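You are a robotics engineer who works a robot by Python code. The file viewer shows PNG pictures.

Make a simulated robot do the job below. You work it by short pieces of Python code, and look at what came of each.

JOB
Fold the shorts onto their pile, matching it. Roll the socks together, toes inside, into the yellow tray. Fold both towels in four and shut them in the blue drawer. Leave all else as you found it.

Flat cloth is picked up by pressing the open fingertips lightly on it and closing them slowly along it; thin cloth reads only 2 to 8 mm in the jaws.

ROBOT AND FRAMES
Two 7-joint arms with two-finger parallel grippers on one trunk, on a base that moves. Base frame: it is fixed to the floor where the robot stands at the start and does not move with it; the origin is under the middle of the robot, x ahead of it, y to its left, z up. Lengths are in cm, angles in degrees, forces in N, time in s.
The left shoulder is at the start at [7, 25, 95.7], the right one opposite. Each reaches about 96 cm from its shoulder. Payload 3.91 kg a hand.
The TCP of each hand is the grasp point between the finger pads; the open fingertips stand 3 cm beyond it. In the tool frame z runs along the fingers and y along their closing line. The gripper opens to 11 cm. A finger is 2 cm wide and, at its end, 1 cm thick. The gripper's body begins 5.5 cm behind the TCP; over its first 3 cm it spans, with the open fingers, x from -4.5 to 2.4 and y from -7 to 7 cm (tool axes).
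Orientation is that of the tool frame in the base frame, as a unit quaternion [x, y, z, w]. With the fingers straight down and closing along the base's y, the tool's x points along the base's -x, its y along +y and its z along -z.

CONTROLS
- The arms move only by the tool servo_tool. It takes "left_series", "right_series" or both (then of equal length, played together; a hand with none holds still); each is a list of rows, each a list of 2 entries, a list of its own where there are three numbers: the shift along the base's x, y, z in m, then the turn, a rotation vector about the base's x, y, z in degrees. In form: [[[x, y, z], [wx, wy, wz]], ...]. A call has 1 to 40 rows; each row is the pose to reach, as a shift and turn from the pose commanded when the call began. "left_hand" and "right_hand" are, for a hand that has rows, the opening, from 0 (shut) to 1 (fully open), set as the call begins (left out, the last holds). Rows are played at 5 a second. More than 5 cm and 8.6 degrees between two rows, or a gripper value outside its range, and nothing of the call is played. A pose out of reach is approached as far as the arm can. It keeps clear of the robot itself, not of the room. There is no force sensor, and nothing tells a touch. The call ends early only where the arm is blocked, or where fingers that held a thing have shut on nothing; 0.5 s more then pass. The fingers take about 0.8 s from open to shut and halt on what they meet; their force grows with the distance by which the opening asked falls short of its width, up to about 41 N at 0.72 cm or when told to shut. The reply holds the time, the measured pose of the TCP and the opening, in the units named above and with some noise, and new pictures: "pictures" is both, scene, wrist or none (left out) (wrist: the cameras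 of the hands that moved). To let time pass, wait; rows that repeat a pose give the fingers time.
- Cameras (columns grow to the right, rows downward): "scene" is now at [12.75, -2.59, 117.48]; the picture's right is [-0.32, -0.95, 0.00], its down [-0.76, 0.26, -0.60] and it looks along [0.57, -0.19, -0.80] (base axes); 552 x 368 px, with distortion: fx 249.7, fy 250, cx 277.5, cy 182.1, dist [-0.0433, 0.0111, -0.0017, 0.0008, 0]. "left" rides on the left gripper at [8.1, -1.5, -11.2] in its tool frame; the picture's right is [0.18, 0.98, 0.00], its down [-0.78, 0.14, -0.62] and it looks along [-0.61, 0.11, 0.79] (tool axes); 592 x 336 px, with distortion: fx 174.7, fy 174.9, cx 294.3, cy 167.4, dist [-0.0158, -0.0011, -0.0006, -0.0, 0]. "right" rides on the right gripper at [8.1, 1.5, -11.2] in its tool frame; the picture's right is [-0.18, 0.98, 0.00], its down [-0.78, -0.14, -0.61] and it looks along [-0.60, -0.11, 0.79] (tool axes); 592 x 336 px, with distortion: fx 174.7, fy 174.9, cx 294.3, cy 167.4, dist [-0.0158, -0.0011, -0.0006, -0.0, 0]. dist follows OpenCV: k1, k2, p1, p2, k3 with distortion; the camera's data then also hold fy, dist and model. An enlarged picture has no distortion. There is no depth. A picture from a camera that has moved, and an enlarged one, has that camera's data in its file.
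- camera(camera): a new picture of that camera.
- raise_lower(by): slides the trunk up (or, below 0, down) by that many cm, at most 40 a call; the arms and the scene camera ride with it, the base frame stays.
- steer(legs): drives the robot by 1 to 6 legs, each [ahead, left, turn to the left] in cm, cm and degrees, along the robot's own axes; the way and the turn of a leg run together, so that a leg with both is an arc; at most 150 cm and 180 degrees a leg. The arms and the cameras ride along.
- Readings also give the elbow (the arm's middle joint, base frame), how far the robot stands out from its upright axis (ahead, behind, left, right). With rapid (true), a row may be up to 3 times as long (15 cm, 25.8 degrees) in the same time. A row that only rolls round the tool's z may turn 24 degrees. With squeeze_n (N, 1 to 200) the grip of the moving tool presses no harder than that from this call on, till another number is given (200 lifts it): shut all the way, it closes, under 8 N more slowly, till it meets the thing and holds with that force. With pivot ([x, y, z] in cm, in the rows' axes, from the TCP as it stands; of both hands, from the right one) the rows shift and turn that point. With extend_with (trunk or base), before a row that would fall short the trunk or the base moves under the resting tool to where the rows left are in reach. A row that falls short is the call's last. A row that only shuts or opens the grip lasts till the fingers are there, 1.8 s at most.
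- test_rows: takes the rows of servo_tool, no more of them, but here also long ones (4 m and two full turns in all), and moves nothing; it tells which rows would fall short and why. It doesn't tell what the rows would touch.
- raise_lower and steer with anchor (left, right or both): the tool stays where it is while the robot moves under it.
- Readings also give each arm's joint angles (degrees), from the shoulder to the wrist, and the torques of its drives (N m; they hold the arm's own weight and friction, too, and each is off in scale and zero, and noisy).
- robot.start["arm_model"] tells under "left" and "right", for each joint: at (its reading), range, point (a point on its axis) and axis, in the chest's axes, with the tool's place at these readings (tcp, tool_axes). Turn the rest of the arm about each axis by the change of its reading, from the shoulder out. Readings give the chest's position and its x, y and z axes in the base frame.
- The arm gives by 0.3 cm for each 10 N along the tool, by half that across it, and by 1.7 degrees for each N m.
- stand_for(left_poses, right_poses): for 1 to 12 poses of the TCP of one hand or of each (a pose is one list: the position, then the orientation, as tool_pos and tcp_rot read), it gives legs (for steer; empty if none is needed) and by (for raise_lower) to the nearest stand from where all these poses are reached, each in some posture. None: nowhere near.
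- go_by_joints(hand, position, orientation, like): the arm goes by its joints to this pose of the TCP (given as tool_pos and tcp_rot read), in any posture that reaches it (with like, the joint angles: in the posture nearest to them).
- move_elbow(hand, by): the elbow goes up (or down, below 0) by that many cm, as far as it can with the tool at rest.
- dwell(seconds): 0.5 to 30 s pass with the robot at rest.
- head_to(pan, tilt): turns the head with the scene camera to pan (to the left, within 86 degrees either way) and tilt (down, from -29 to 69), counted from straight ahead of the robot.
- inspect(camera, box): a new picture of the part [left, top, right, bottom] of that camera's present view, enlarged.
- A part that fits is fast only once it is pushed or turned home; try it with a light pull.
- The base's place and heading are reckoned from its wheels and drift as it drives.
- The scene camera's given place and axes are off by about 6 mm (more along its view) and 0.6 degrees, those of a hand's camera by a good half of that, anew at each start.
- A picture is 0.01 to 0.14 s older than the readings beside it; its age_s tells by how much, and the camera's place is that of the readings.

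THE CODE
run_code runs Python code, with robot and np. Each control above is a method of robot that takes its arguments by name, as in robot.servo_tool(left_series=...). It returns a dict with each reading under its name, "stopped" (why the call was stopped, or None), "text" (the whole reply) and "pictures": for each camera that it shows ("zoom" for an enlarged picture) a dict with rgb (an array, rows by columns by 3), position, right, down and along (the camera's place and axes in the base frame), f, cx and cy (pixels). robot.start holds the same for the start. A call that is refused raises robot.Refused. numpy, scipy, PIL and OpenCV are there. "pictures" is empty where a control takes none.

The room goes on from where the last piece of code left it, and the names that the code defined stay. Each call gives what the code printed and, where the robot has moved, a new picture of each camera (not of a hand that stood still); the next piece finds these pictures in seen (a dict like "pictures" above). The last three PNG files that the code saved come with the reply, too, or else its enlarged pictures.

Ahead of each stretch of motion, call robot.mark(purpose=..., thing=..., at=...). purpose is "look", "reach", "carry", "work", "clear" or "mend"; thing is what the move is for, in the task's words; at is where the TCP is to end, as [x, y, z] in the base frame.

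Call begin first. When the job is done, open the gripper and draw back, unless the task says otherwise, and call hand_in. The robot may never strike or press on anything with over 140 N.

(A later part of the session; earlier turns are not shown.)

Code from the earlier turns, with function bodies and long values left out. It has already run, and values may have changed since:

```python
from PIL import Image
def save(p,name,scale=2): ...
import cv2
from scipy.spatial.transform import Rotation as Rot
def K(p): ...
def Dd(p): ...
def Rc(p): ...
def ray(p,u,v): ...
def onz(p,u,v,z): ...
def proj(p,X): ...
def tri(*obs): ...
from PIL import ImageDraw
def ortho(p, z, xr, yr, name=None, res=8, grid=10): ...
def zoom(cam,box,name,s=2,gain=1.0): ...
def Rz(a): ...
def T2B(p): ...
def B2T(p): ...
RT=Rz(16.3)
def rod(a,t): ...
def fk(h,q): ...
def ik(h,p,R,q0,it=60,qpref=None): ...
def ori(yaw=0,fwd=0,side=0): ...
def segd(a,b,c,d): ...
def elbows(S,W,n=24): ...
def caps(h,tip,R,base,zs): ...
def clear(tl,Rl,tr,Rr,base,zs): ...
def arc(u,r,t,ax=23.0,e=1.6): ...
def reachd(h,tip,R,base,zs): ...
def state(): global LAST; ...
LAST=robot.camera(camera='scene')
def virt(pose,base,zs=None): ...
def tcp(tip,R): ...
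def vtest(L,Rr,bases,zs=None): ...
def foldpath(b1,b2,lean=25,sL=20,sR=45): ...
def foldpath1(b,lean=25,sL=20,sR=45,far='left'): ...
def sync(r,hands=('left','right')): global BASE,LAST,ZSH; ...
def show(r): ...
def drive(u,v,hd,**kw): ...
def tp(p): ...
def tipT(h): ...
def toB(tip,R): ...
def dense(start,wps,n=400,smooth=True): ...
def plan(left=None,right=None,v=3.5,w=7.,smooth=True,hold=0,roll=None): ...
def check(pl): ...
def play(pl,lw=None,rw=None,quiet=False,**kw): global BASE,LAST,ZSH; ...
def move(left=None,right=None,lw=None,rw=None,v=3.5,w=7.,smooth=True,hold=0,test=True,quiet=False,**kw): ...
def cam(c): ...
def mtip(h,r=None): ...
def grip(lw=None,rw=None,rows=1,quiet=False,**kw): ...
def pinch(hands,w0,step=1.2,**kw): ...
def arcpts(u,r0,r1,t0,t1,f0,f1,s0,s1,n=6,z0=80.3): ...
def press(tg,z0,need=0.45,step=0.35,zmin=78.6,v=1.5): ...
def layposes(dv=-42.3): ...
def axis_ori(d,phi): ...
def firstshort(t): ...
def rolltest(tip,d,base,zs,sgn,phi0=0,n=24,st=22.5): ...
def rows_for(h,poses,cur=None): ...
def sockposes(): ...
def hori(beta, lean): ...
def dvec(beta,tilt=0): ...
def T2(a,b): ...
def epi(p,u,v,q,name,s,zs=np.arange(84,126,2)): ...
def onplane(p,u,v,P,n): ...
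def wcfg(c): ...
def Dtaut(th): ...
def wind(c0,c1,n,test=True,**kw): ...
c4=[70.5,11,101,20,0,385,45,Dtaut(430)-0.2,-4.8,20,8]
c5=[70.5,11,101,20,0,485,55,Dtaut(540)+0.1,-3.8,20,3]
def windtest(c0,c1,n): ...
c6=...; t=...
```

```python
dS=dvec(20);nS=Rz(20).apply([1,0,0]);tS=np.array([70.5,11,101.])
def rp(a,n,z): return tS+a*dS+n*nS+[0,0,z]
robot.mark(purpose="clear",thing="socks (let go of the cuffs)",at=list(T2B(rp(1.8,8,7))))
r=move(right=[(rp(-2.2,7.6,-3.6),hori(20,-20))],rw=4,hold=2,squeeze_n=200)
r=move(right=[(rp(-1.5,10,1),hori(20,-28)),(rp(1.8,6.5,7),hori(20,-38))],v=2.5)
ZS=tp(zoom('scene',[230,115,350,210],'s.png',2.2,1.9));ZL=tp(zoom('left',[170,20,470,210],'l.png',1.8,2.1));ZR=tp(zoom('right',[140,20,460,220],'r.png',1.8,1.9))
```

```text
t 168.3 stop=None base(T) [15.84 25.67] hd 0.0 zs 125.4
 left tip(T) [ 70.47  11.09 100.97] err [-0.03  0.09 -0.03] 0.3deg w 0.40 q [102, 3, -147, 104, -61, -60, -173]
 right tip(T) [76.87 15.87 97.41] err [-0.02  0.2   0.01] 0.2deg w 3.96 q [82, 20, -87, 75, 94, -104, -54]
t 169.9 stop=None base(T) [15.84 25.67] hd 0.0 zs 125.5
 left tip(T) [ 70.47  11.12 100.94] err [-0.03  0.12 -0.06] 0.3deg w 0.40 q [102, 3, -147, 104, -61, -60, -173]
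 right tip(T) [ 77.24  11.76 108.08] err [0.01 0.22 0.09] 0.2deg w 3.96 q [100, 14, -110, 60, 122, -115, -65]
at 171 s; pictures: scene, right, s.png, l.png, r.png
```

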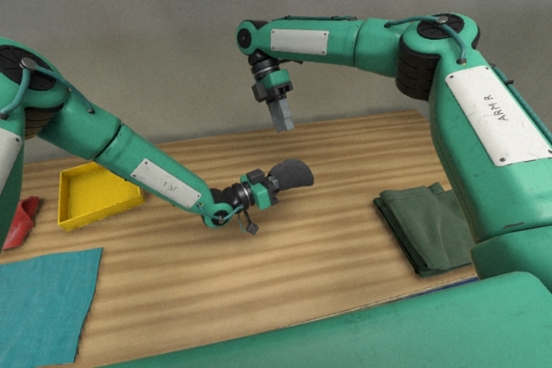

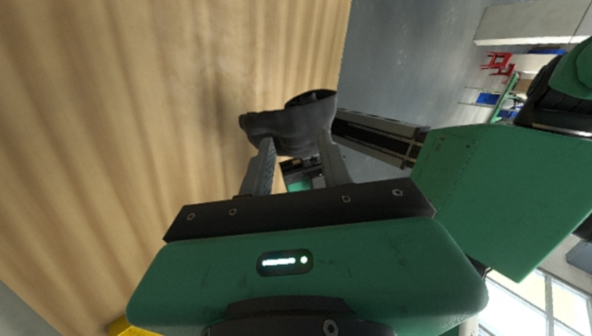

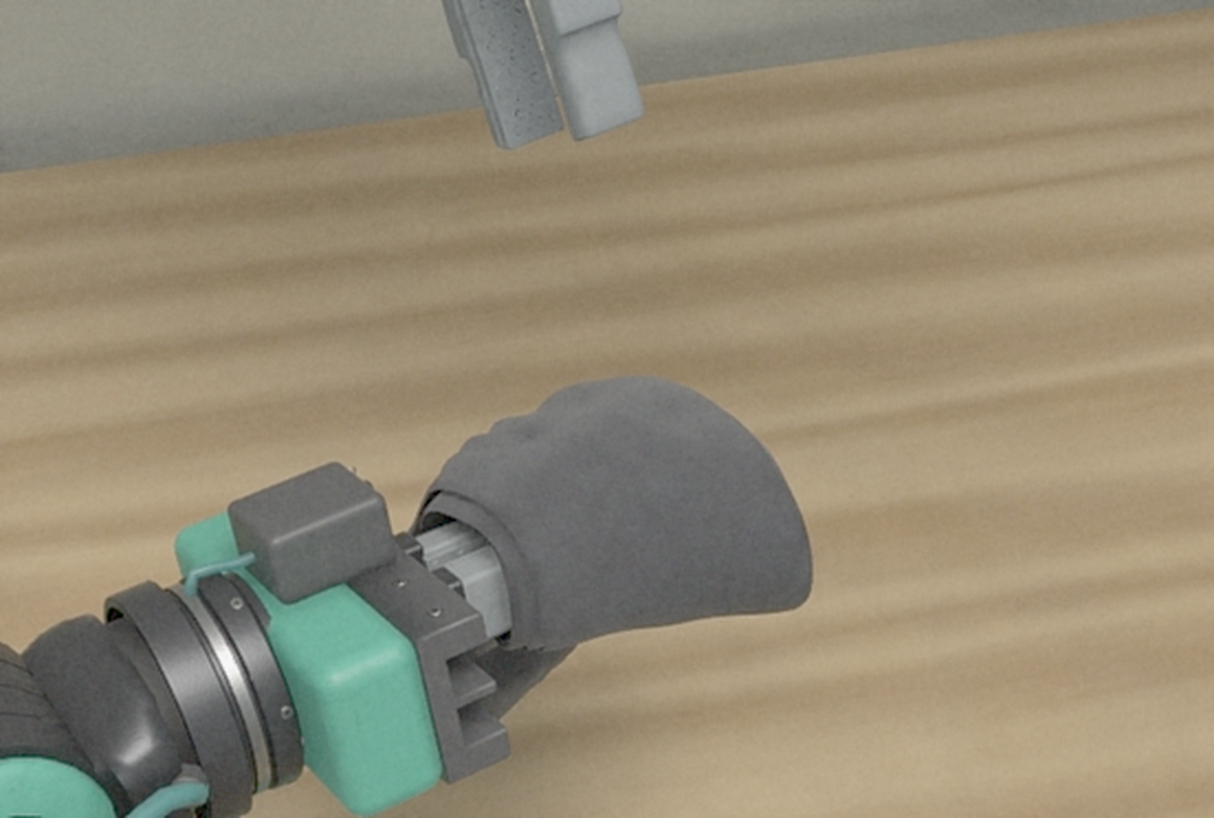

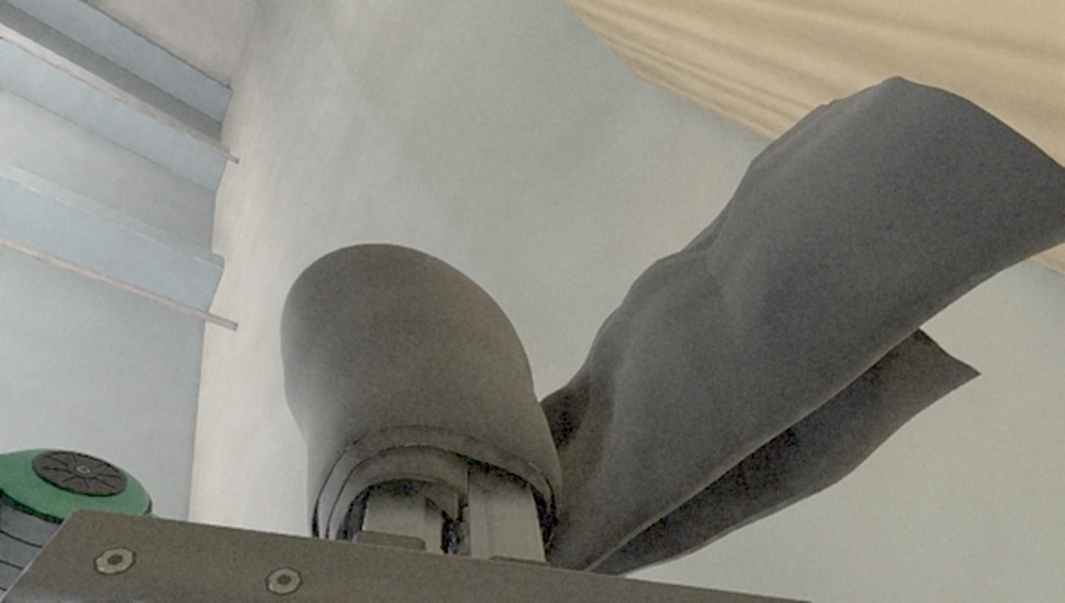

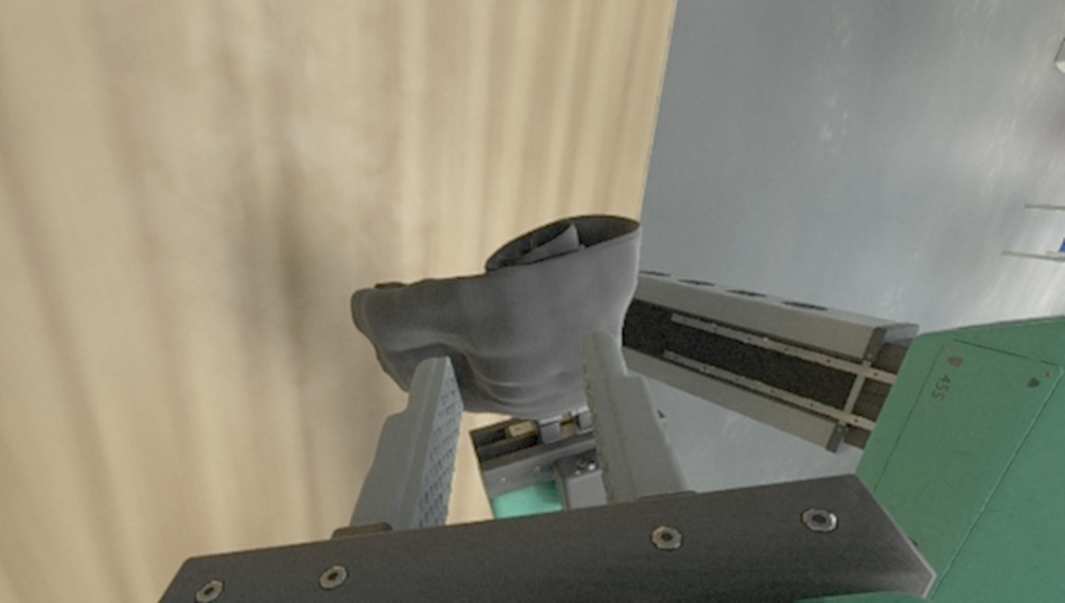

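```python
robot.mark(purpose="reach",thing="sock roll",at=list(T2B(rp(1.7,0.2,0.6))))
Rh=hori(20,-38)
r=move(right=[(rp(1.7,4.3,4.7),Rh),(rp(1.7,-1.4,-1.9),Rh)],rw=10.5,v=1.8)
ZR=tp(zoom('right',[140,20,460,220],'r0.png',1.8,1.9))
r=grip(rw=0,squeeze_n=10)
ZS=tp(zoom('scene',[230,115,350,210],'s.png',2.2,1.9));ZR=tp(zoom('right',[170,40,430,210],'r.png',1.8,1.9))
```

```text
t 172.9 stop=None base(T) [15.84 25.67] hd 0.0 zs 125.6
 left tip(T) [ 70.48  11.08 100.95] err [-0.02  0.08 -0.05] 0.3deg w 0.40 q [102, 3, -147, 104, -61, -60, -173]
 right tip(T) [69.72  9.17 99.15] err [-0.04  0.24  0.05] 0.3deg w 10.52 q [98, 23, -116, 80, 122, -101, -58]
t 178.1 stop=None base(T) [15.84 25.67] hd 0.0 zs 125.6
 left tip(T) [ 70.62  11.19 100.85] err [ 0.1   0.19 -0.14] 0.5deg w 0.40 q [102, 3, -147, 104, -61, -60, -173]
 right tip(T) [69.59  9.15 99.19] err [-0.17  0.25  0.09] 0.4deg w 4.24 q [98, 23, -116, 81, 122, -101, -58]
at 178 s; pictures: scene, right, r0.png, s.png, r.png
```

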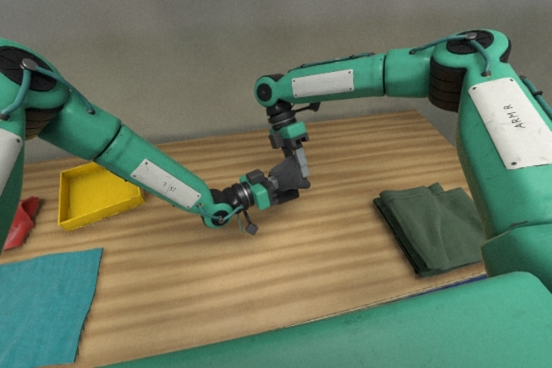

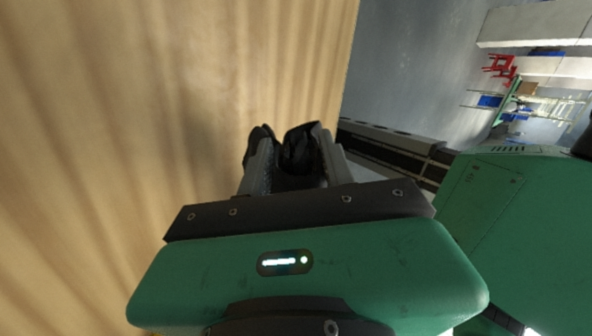

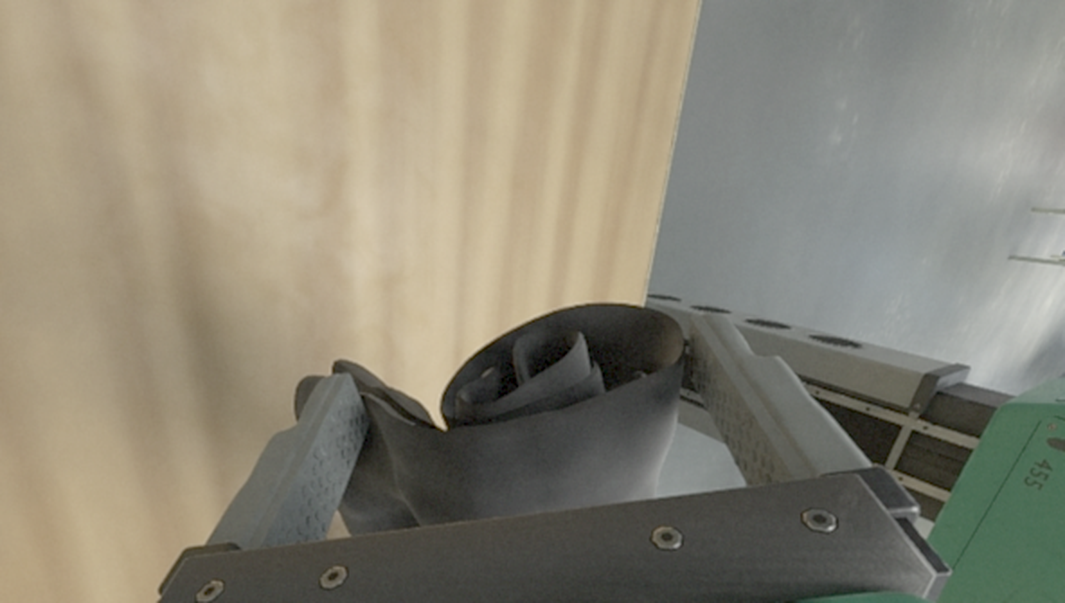

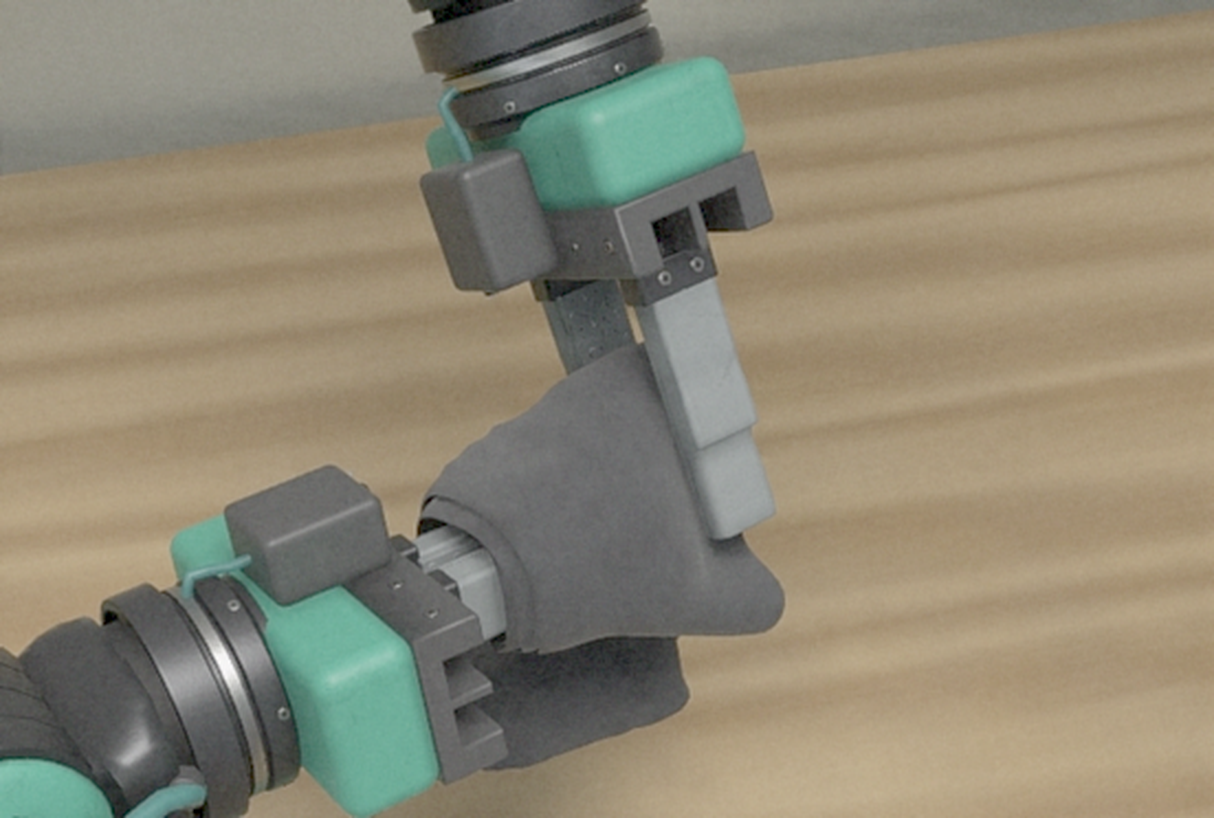

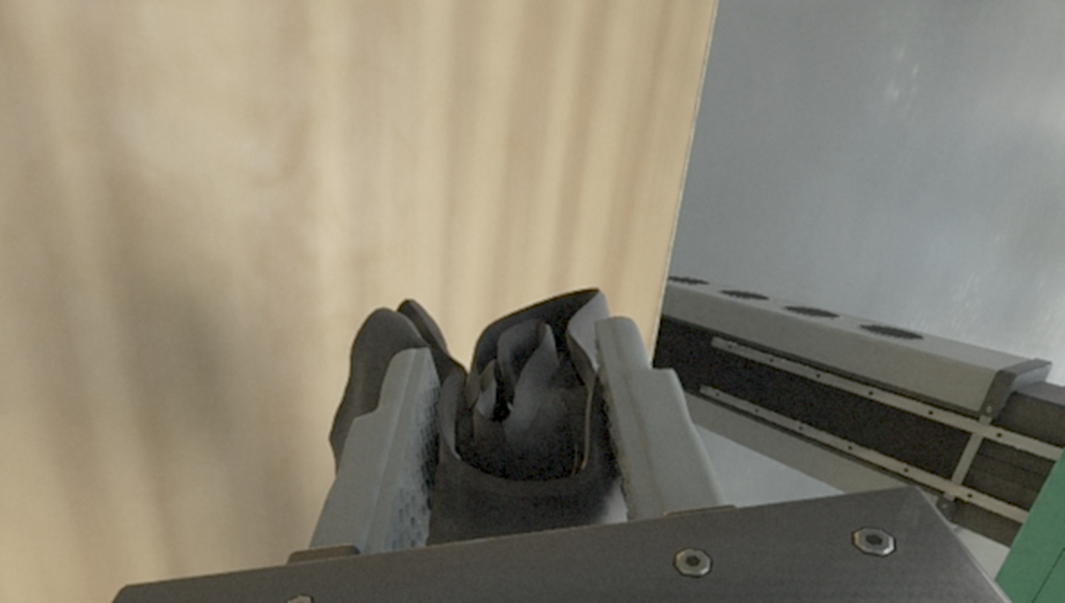

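```python
robot.mark(purpose="work",thing="sock roll (draw the fingers out of the core)",at=list(T2B(rp(-13,0,0))))
RS=tipT('left')[1]
r=grip(lw=0.95,squeeze_n=200)
a=zoom('left',[200,80,400,210],'l0.png',1.6,2.1)
r=move(left=[(rp(-1.6,-0.3,0.25),RS)],v=0.6)
r=grip(rw=0,squeeze_n=20)
a=zoom('left',[200,80,400,210],'l.png',1.6,2.1);ZR=tp(zoom('right',[200,80,400,210],'r.png',1.6,2.1))
```

```text
t 178.9 stop=None base(T) [15.84 25.67] hd 0.0 zs 125.6
 left tip(T) [ 70.65  11.22 100.81] err [ 0.14  0.22 -0.17] 0.4deg w 0.68 q [102, 3, -147, 104, -61, -60, -173]
 right tip(T) [69.63  9.15 99.17] err [-0.14  0.24  0.07] 0.3deg w 4.32 q [98, 23, -116, 81, 122, -101, -58]
t 180.5 stop=None base(T) [15.84 25.67] hd 0.0 zs 125.5
 left tip(T) [ 69.84  12.52 101.28] err [0.19 0.13 0.04] 0.8deg w 0.80 q [102, 6, -147, 106, -63, -60, -173]
 right tip(T) [69.69  9.14 99.14] err [-0.08  0.22  0.04] 0.1deg w 3.00 q [98, 23, -116, 81, 122, -101, -58]
t 181.2 stop=None base(T) [15.84 25.67] hd 0.0 zs 125.5
 left tip(T) [ 69.84  12.51 101.27] err [0.2  0.12 0.03] 0.8deg w 0.80 q [102, 6, -147, 106, -63, -60, -173]
 right tip(T) [69.72  9.09 99.14] err [-0.04  0.17  0.04] 0.1deg w 1.40 q [98, 23, -116, 80, 122, -101, -58]
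at 182 s; pictures: scene, right, left, l0.png, l.png, r.png
```

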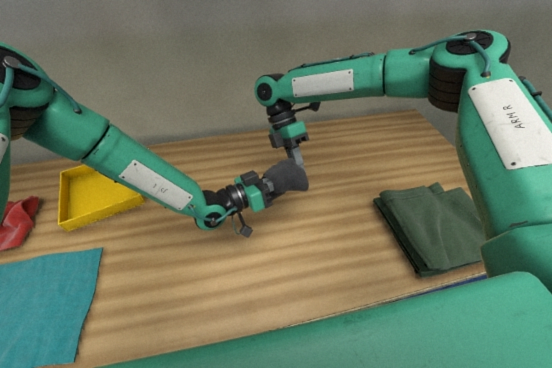

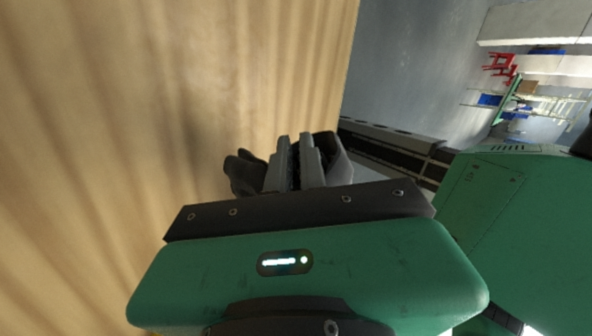

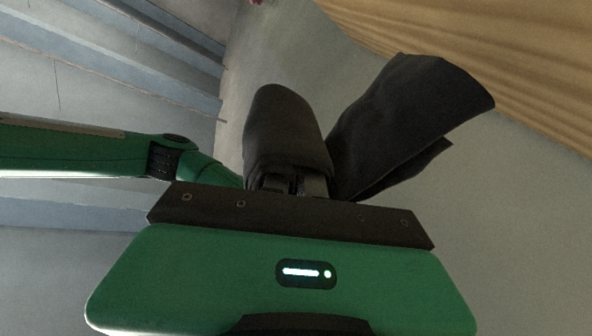

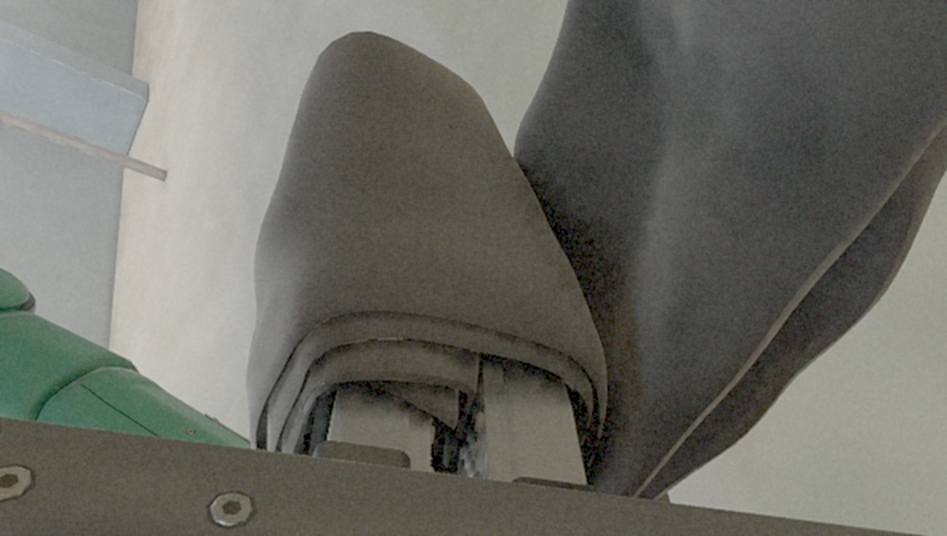

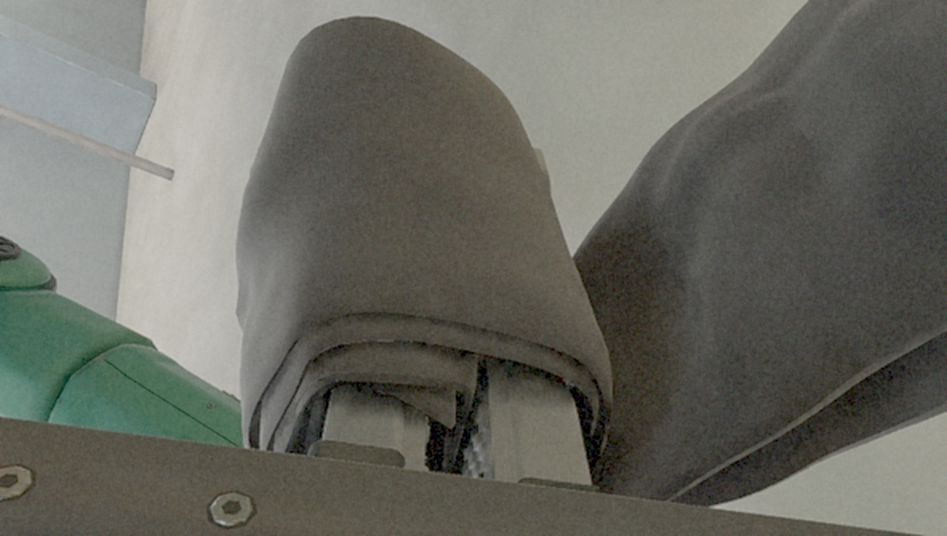

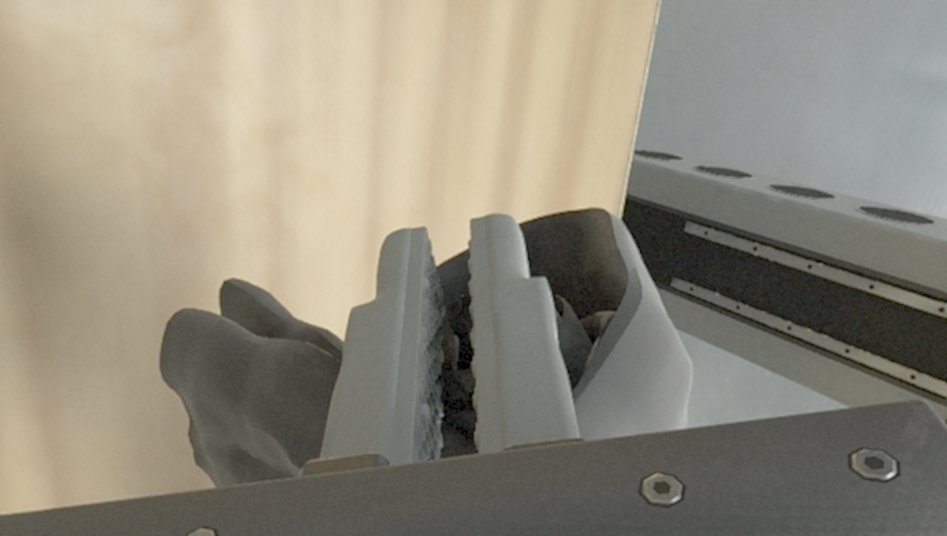

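```python
tS=rp(-1.6,-0.3,0.25)
def hor2(beta,lean,tb):  # tb>0: fingers also point toward the spindle's base
    return Rz(beta)*ori(90,0,tb) if lean==0 else Rz(beta)*Rot.from_euler('y',-lean,degrees=True)*ori(90,0,tb)
def around(a,lean,past=1.5,tb=0):
    R=hor2(20,lean,tb); return rp(a,0,0)+past*R.apply([0,0,1]),R
RSp=lambda phi: axis_ori(dS,phi)
for phi,lean in ((473,-38),(473,-20),(500,-30),(518,-22)):
  for tb in (0,15,30):
    L=[(tS,RSp(518)),(tS,RSp(phi)),(tS,RSp(phi)),(tS,RSp(phi))]
    Rr=[around(6,-38),around(-3,-38),around(-5,lean,1.2,tb),around(-7.2,lean,1.2,tb)]
    t=check({'left':[toB(*x) for x in L],'right':[toB(*x) for x in Rr]}); print(phi,lean,tb,t[:170])
```

```text
473 -38 0 every row is in reach
473 -38 15 every row is in reach
473 -38 30 every row is in reach
473 -20 0 every row is in reach
473 -20 15 every row is in reach
473 -20 30 every row is in reach
500 -30 0 every row is in reach
500 -30 15 every row is in reach
500 -30 30 every row is in reach
518 -22 0 every row is in reach
518 -22 15 every row is in reach
518 -22 30 every row is in reach
at 183 s; pictures: scene, right
```

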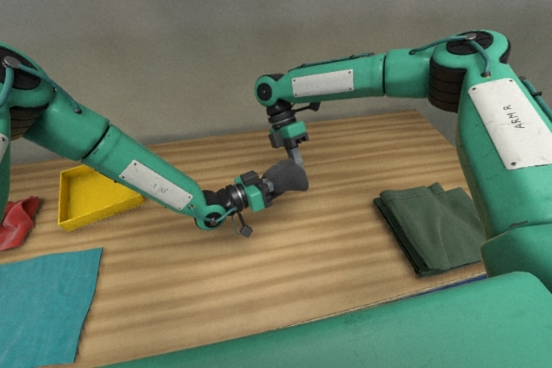

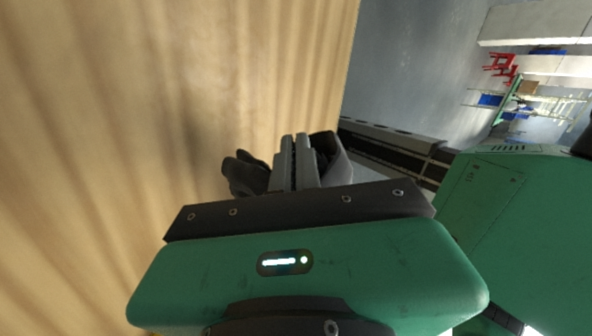

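```python
ZS=tp(zoom('scene',[230,125,350,215],'s.png',2.2,1.9));ZL=tp(zoom('left',[190,40,500,210],'l.png',1.8,2.1));ZR=tp(zoom('right',[190,90,400,210],'r.png',1.8,2.1))
print(tipT('left')[0],tipT('right')[0],tS)
```

```text
[ 69.67  12.4  101.25] [69.77  8.92 99.1 ] [ 69.67  12.4  101.25]
at 183 s; pictures: s.png, l.png, r.png
```

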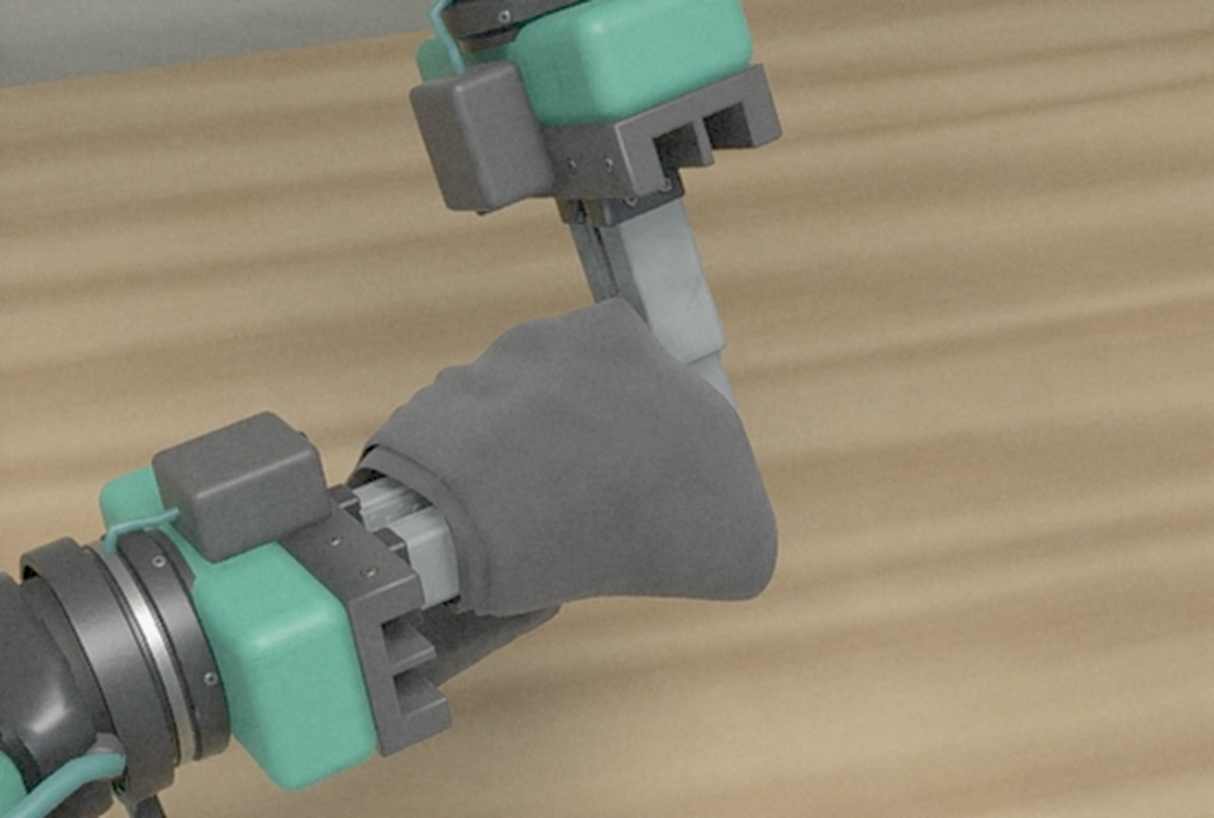

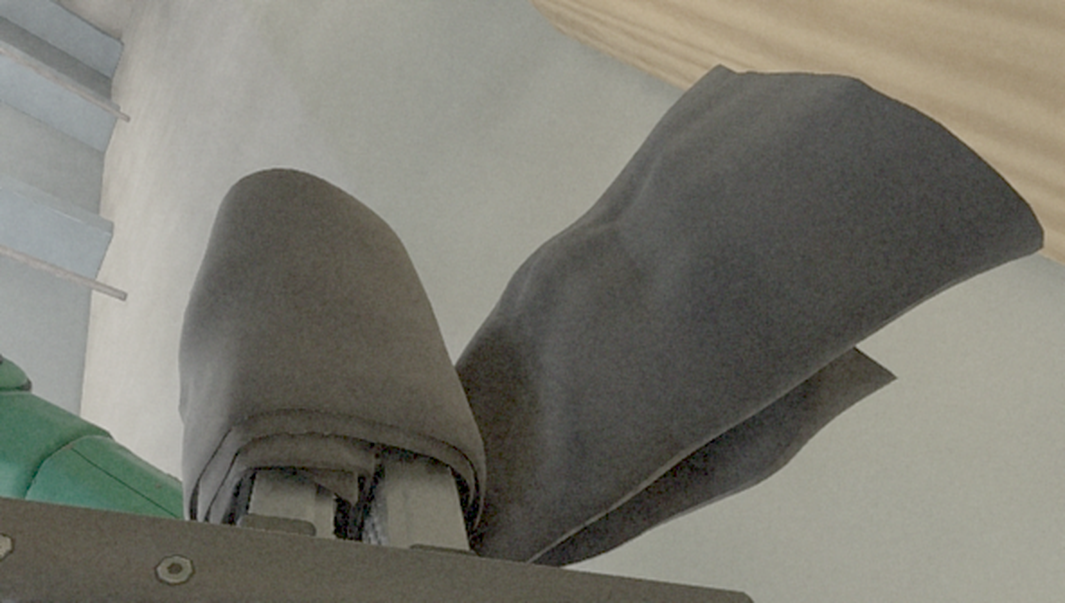

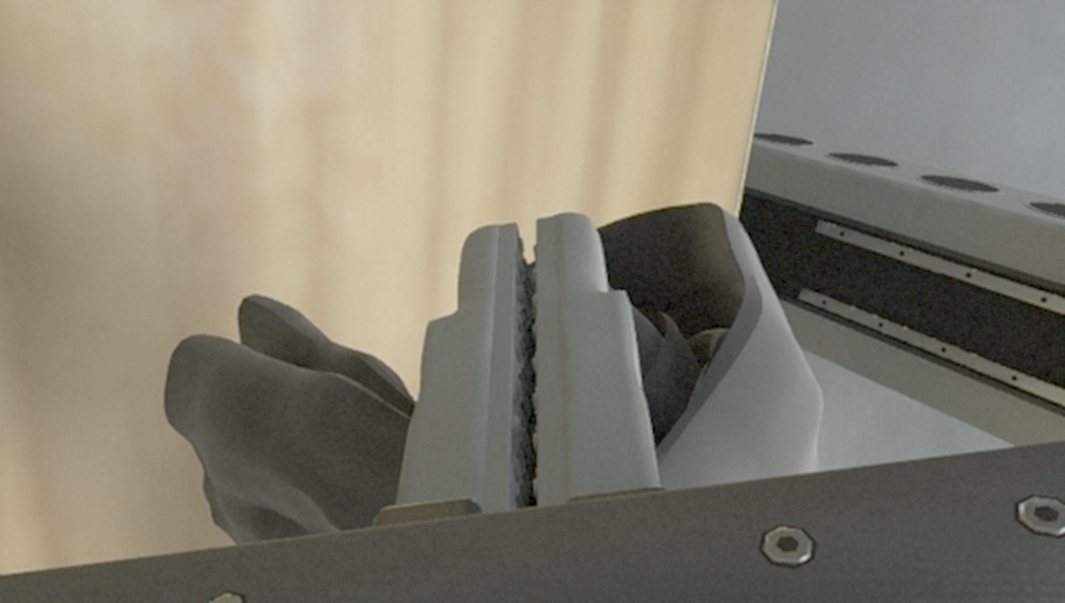

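```python
robot.mark(purpose="mend",thing="sock roll (slacken the turns)",at=list(T2B(rp(-3.5,0,0))))
r=move(right=[around(5.3,-38,1.5)],rw=1.6,v=2,squeeze_n=200,quiet=True)
r=move(right=[around(4.8,-38,-5),around(-3.3,-38,-5),around(-3.3,-38,1.8)],rw=9,v=2.5,smooth=.3,quiet=True)
r=grip(lw=0,rw=0,squeeze_n=4)
ZL=tp(zoom('left',[200,70,420,210],'l0.png',1.6,2.1))
r=move(left=[(tS,RSp(470))],w=6,test=False)
ZS=tp(zoom('scene',[230,125,350,215],'s.png',2.,1.9));ZL=tp(zoom('left',[200,70,420,210],'l.png',1.6,2.1))
```

```text
t 188.9 stop=None base(T) [15.84 25.67] hd 0.0 zs 125.5
 left tip(T) [ 69.9   12.54 101.26] err [0.25 0.14 0.03] 0.9deg w 0.48 q [102, 6, -147, 106, -63, -60, -173]
 right tip(T) [67.44 15.33 99.92] err [-0.05  0.2   0.08] 0.2deg w 5.84 q [98, 18, -115, 82, 125, -99, -52]
t 191.8 stop=None base(T) [15.84 25.67] hd 0.0 zs 125.5
 left tip(T) [ 69.7   12.59 101.09] err [ 0.03  0.18 -0.14] 0.4deg w 0.44 q [88, 20, -127, 107, -70, -40, -138]
 right tip(T) [ 67.5   15.39 100.13] err [0.04 0.28 0.26] 0.9deg w 5.64 q [98, 17, -114, 82, 126, -100, -52]
at 192 s; pictures: scene, right, left, l0.png, s.png, l.png
```

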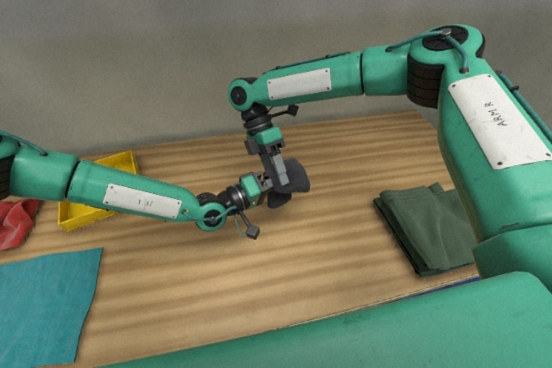

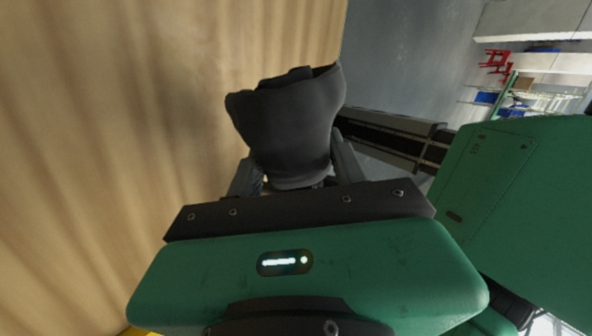

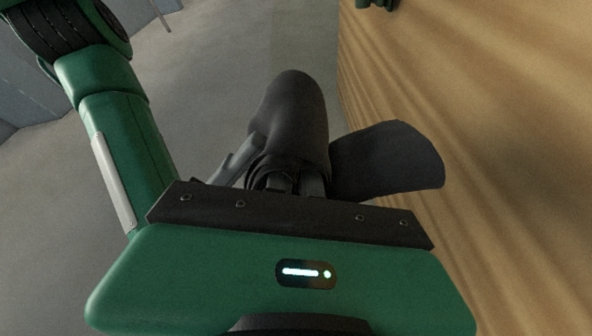

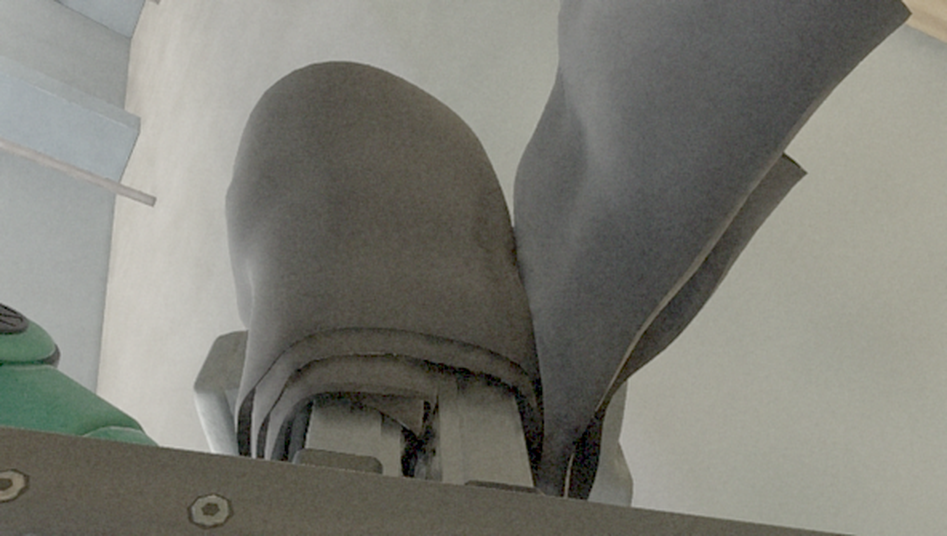

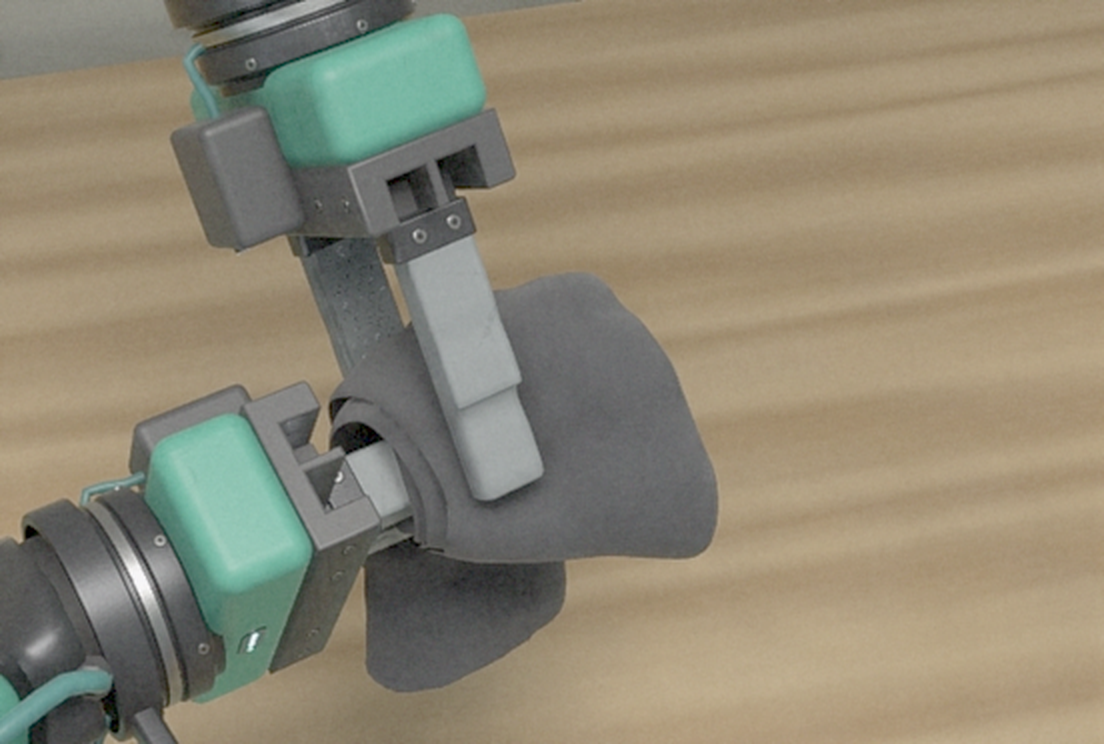

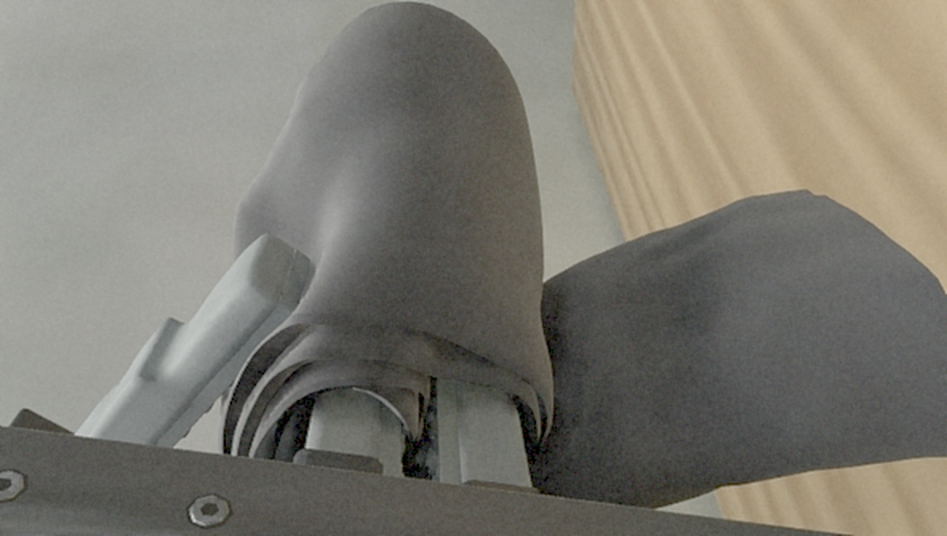

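```python
def toolview(h,name,box,x0=1.0,gain=2.1):
    zf=robot.inspect(camera=h,box=box)['pictures']['zoom']
    p,R=np.array(LAST[h+'_tool_pos']),Rot.from_quat(LAST[h+'_tcp_rot'])
    q=dict(zf); q['position']=R.inv().apply(np.array(zf['position'])-p)
    for k in ('right','down','along'): q[k]=R.inv().apply(zf[k])
    res=50; ys=np.arange(-8,8,1/res); zs_=np.arange(10,-6,-1/res); Zg,Yg=np.meshgrid(zs_,ys,indexing='ij')
    uv=proj(q,np.c_[np.full(Zg.size,x0),Yg.ravel(),Zg.ravel()]).reshape(len(zs_),len(ys),2).astype(np.float32)
    im=Image.fromarray((255*(cv2.remap(zf['rgb'],uv[...,0],uv[...,1],cv2.INTER_CUBIC)/255.)**(1/gain)).astype(np.uint8));d=ImageDraw.Draw(im,'RGBA')
    for z in range(-5,10): d.line([(0,(10-z)*res),(im.width,(10-z)*res)],fill=(255,255,255,60)); d.text((2,(10-z)*res),'a=%d'%(z-3))
    for y in range(-7,8): d.line([((y+8)*res,0),((y+8)*res,im.height)],fill=(255,255,255,60)); d.text(((y+8)*res,2),str(y))
    im.save(name)
toolview('left','f.png',[190,60,410,215],1.2)
ZR=tp(zoom('right',[190,50,400,210],'r.png',1.8,2.1))
print(check(plan(left=[(rp(-3,0,0),RSp(470)),(rp(-12,0,0),RSp(470))])))
```

```text
every row is in reach
at 192 s; pictures: scene, f.png, r.png
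```

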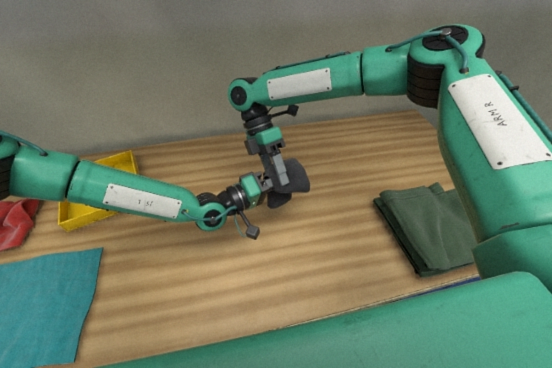

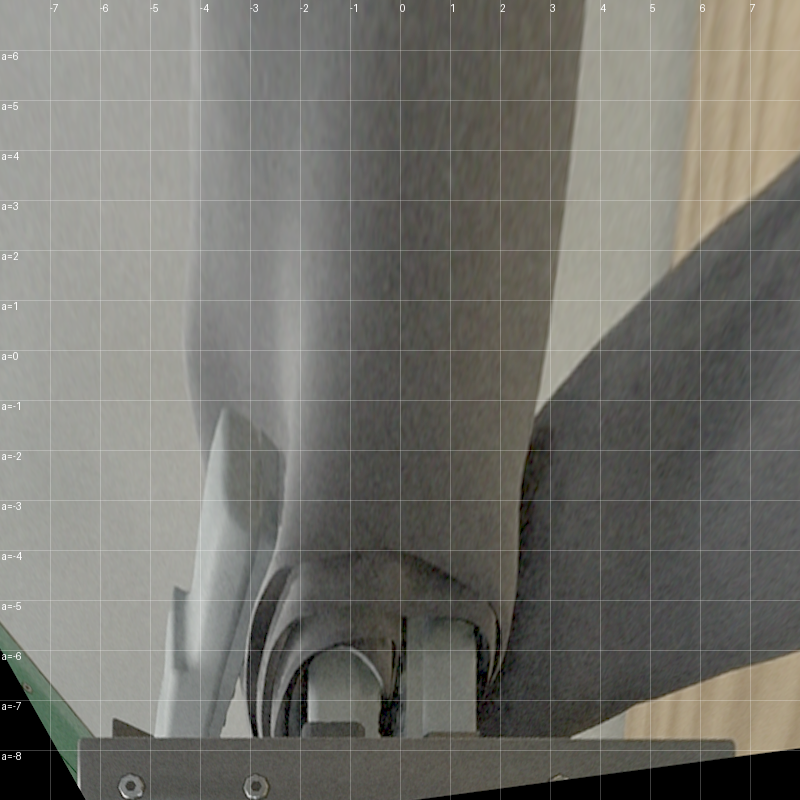

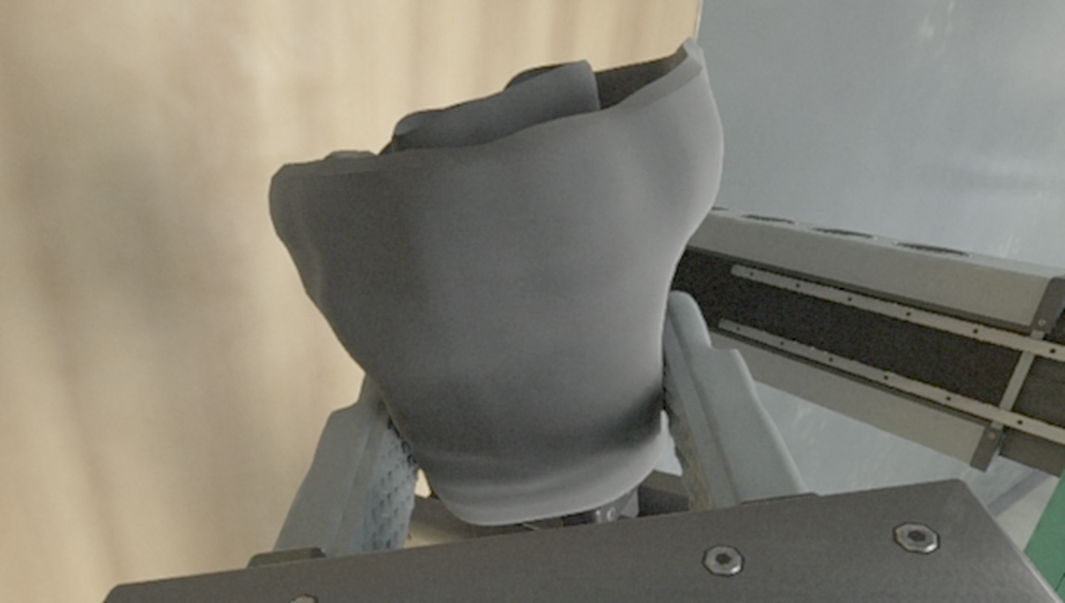

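```python
def fingerboxes(h,w,r=None):
    r=r or LAST; p=B2T(r[h+'_tool_pos']);R=RT.inv()*Rot.from_quat(r[h+'_tcp_rot']);E=[]
    for s in (1,-1):
        for (z0,z1,t) in ((0,3,1.0),(-5.5,0,1.45)):
            C=np.array([[x,s*(w/2+y),z] for z in (z0,z1) for x,y in ((1,0),(1,t),(-1,t),(-1,0))]);C=p+R.apply(C)
            E+=[(C[i],C[(i+1)%4]) for i in range(4)]+[(C[4+i],C[4+(i+1)%4]) for i in range(4)]+[(C[i],C[i+4]) for i in range(4)]
    return E
def overlay(p,E,name,s=2,gain=2.0):
    im=Image.fromarray((255*(p['rgb']/255.)**(1/gain)).astype(np.uint8));im=im.resize((int(im.width*s),int(im.height*s)),Image.LANCZOS);d=ImageDraw.Draw(im)
    for a,b in E:
        x=(proj(p,[a,b])+.5)*s
        if x.min()>-5000: d.line([tuple(x[0]),tuple(x[1])],fill=(255,40,40))
    im.save(name)
E=fingerboxes('right',LAST['right_gripper_width'])+fingerboxes('left',LAST['left_gripper_width'])
overlay(tp(robot.inspect(camera='left',box=[190,90,350,205])['pictures']['zoom']),E,'l.png')
overlay(tp(robot.inspect(camera='scene',box=[235,140,325,210])['pictures']['zoom']),E,'s.png')
```

```text
at 192 s; pictures: l.png, s.png
```

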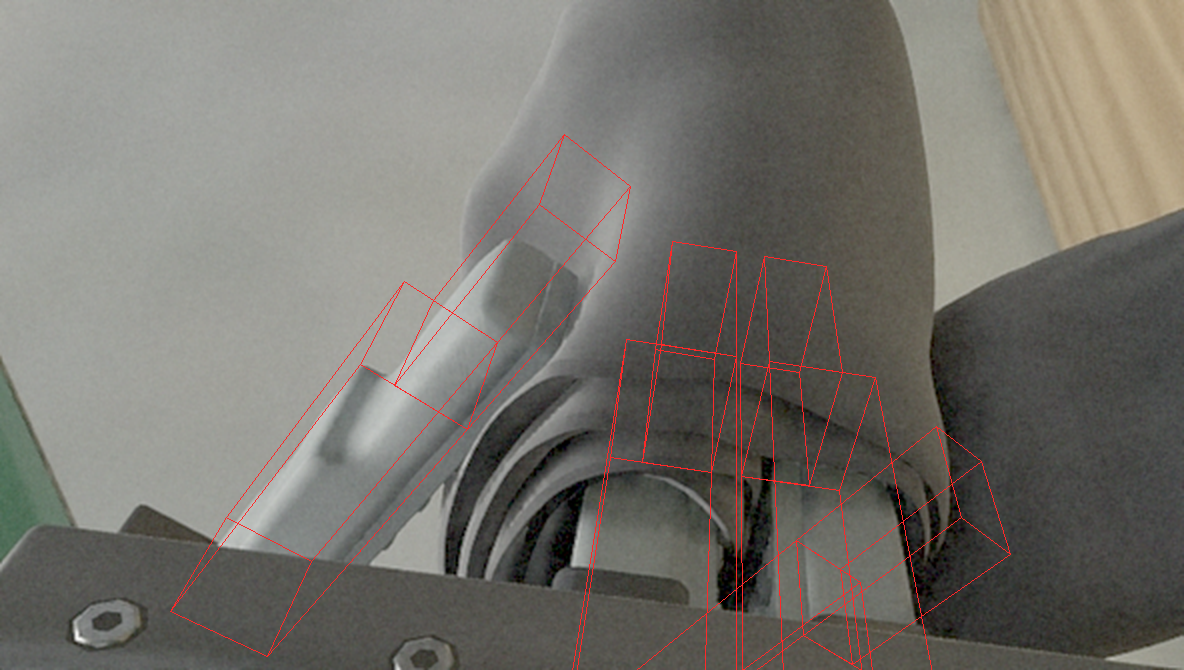

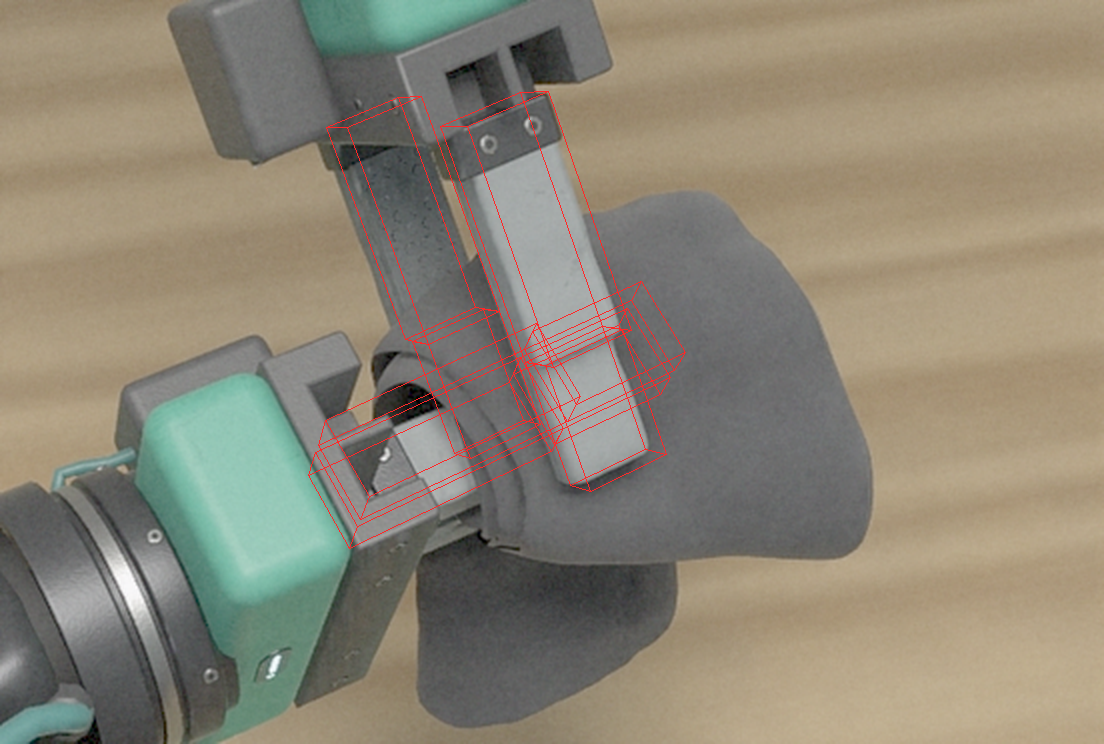

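```python
Zl=tp(robot.inspect(camera='left',box=[190,90,350,205])['pictures']['zoom'])
pR=B2T(LAST['right_tool_pos']);RR=RT.inv()*Rot.from_quat(LAST['right_tcp_rot']);w=LAST['right_gripper_width']
cands=[pR+RR.apply([0,s*(w/2+.5),3]) for s in (1,-1)];print([proj(Zl,c)*2 for c in cands])
X=min(cands,key=lambda c:np.linalg.norm(proj(Zl,c)[0]*2-[585,198]))
o,d=ray(Zl,(533+8)/2-.5,(296+2)/2-.5)
cdir=np.cos(np.radians(38))*nS-np.sin(np.radians(38))*np.array([0,0,1.]);fdir=RR.apply([0,0,1])
for t in np.arange(11,14.1,.5):
    e=o+t*d-X; print(t,'along a %.2f  close %.2f  finger %.2f'%(e@dS,e@cdir,e@fdir))
print('right told a=%.2f'%((pR-B2T(LAST['left_tool_pos']))@dS-3))
```

```text
[array([[587.71, 193.92]]), array([[971.21, 486.74]])]
11.0 along a -1.45  close 0.06  finger -0.65
11.5 along a -1.02  close 0.15  finger -0.89
12.0 along a -0.59  close 0.24  finger -1.13
12.5 along a -0.16  close 0.34  finger -1.38
13.0 along a 0.27  close 0.43  finger -1.62
13.5 along a 0.70  close 0.52  finger -1.86
14.0 along a 1.13  close 0.61  finger -2.10
right told a=-3.38
at 192 s; pictures: 526_zoom.png
```

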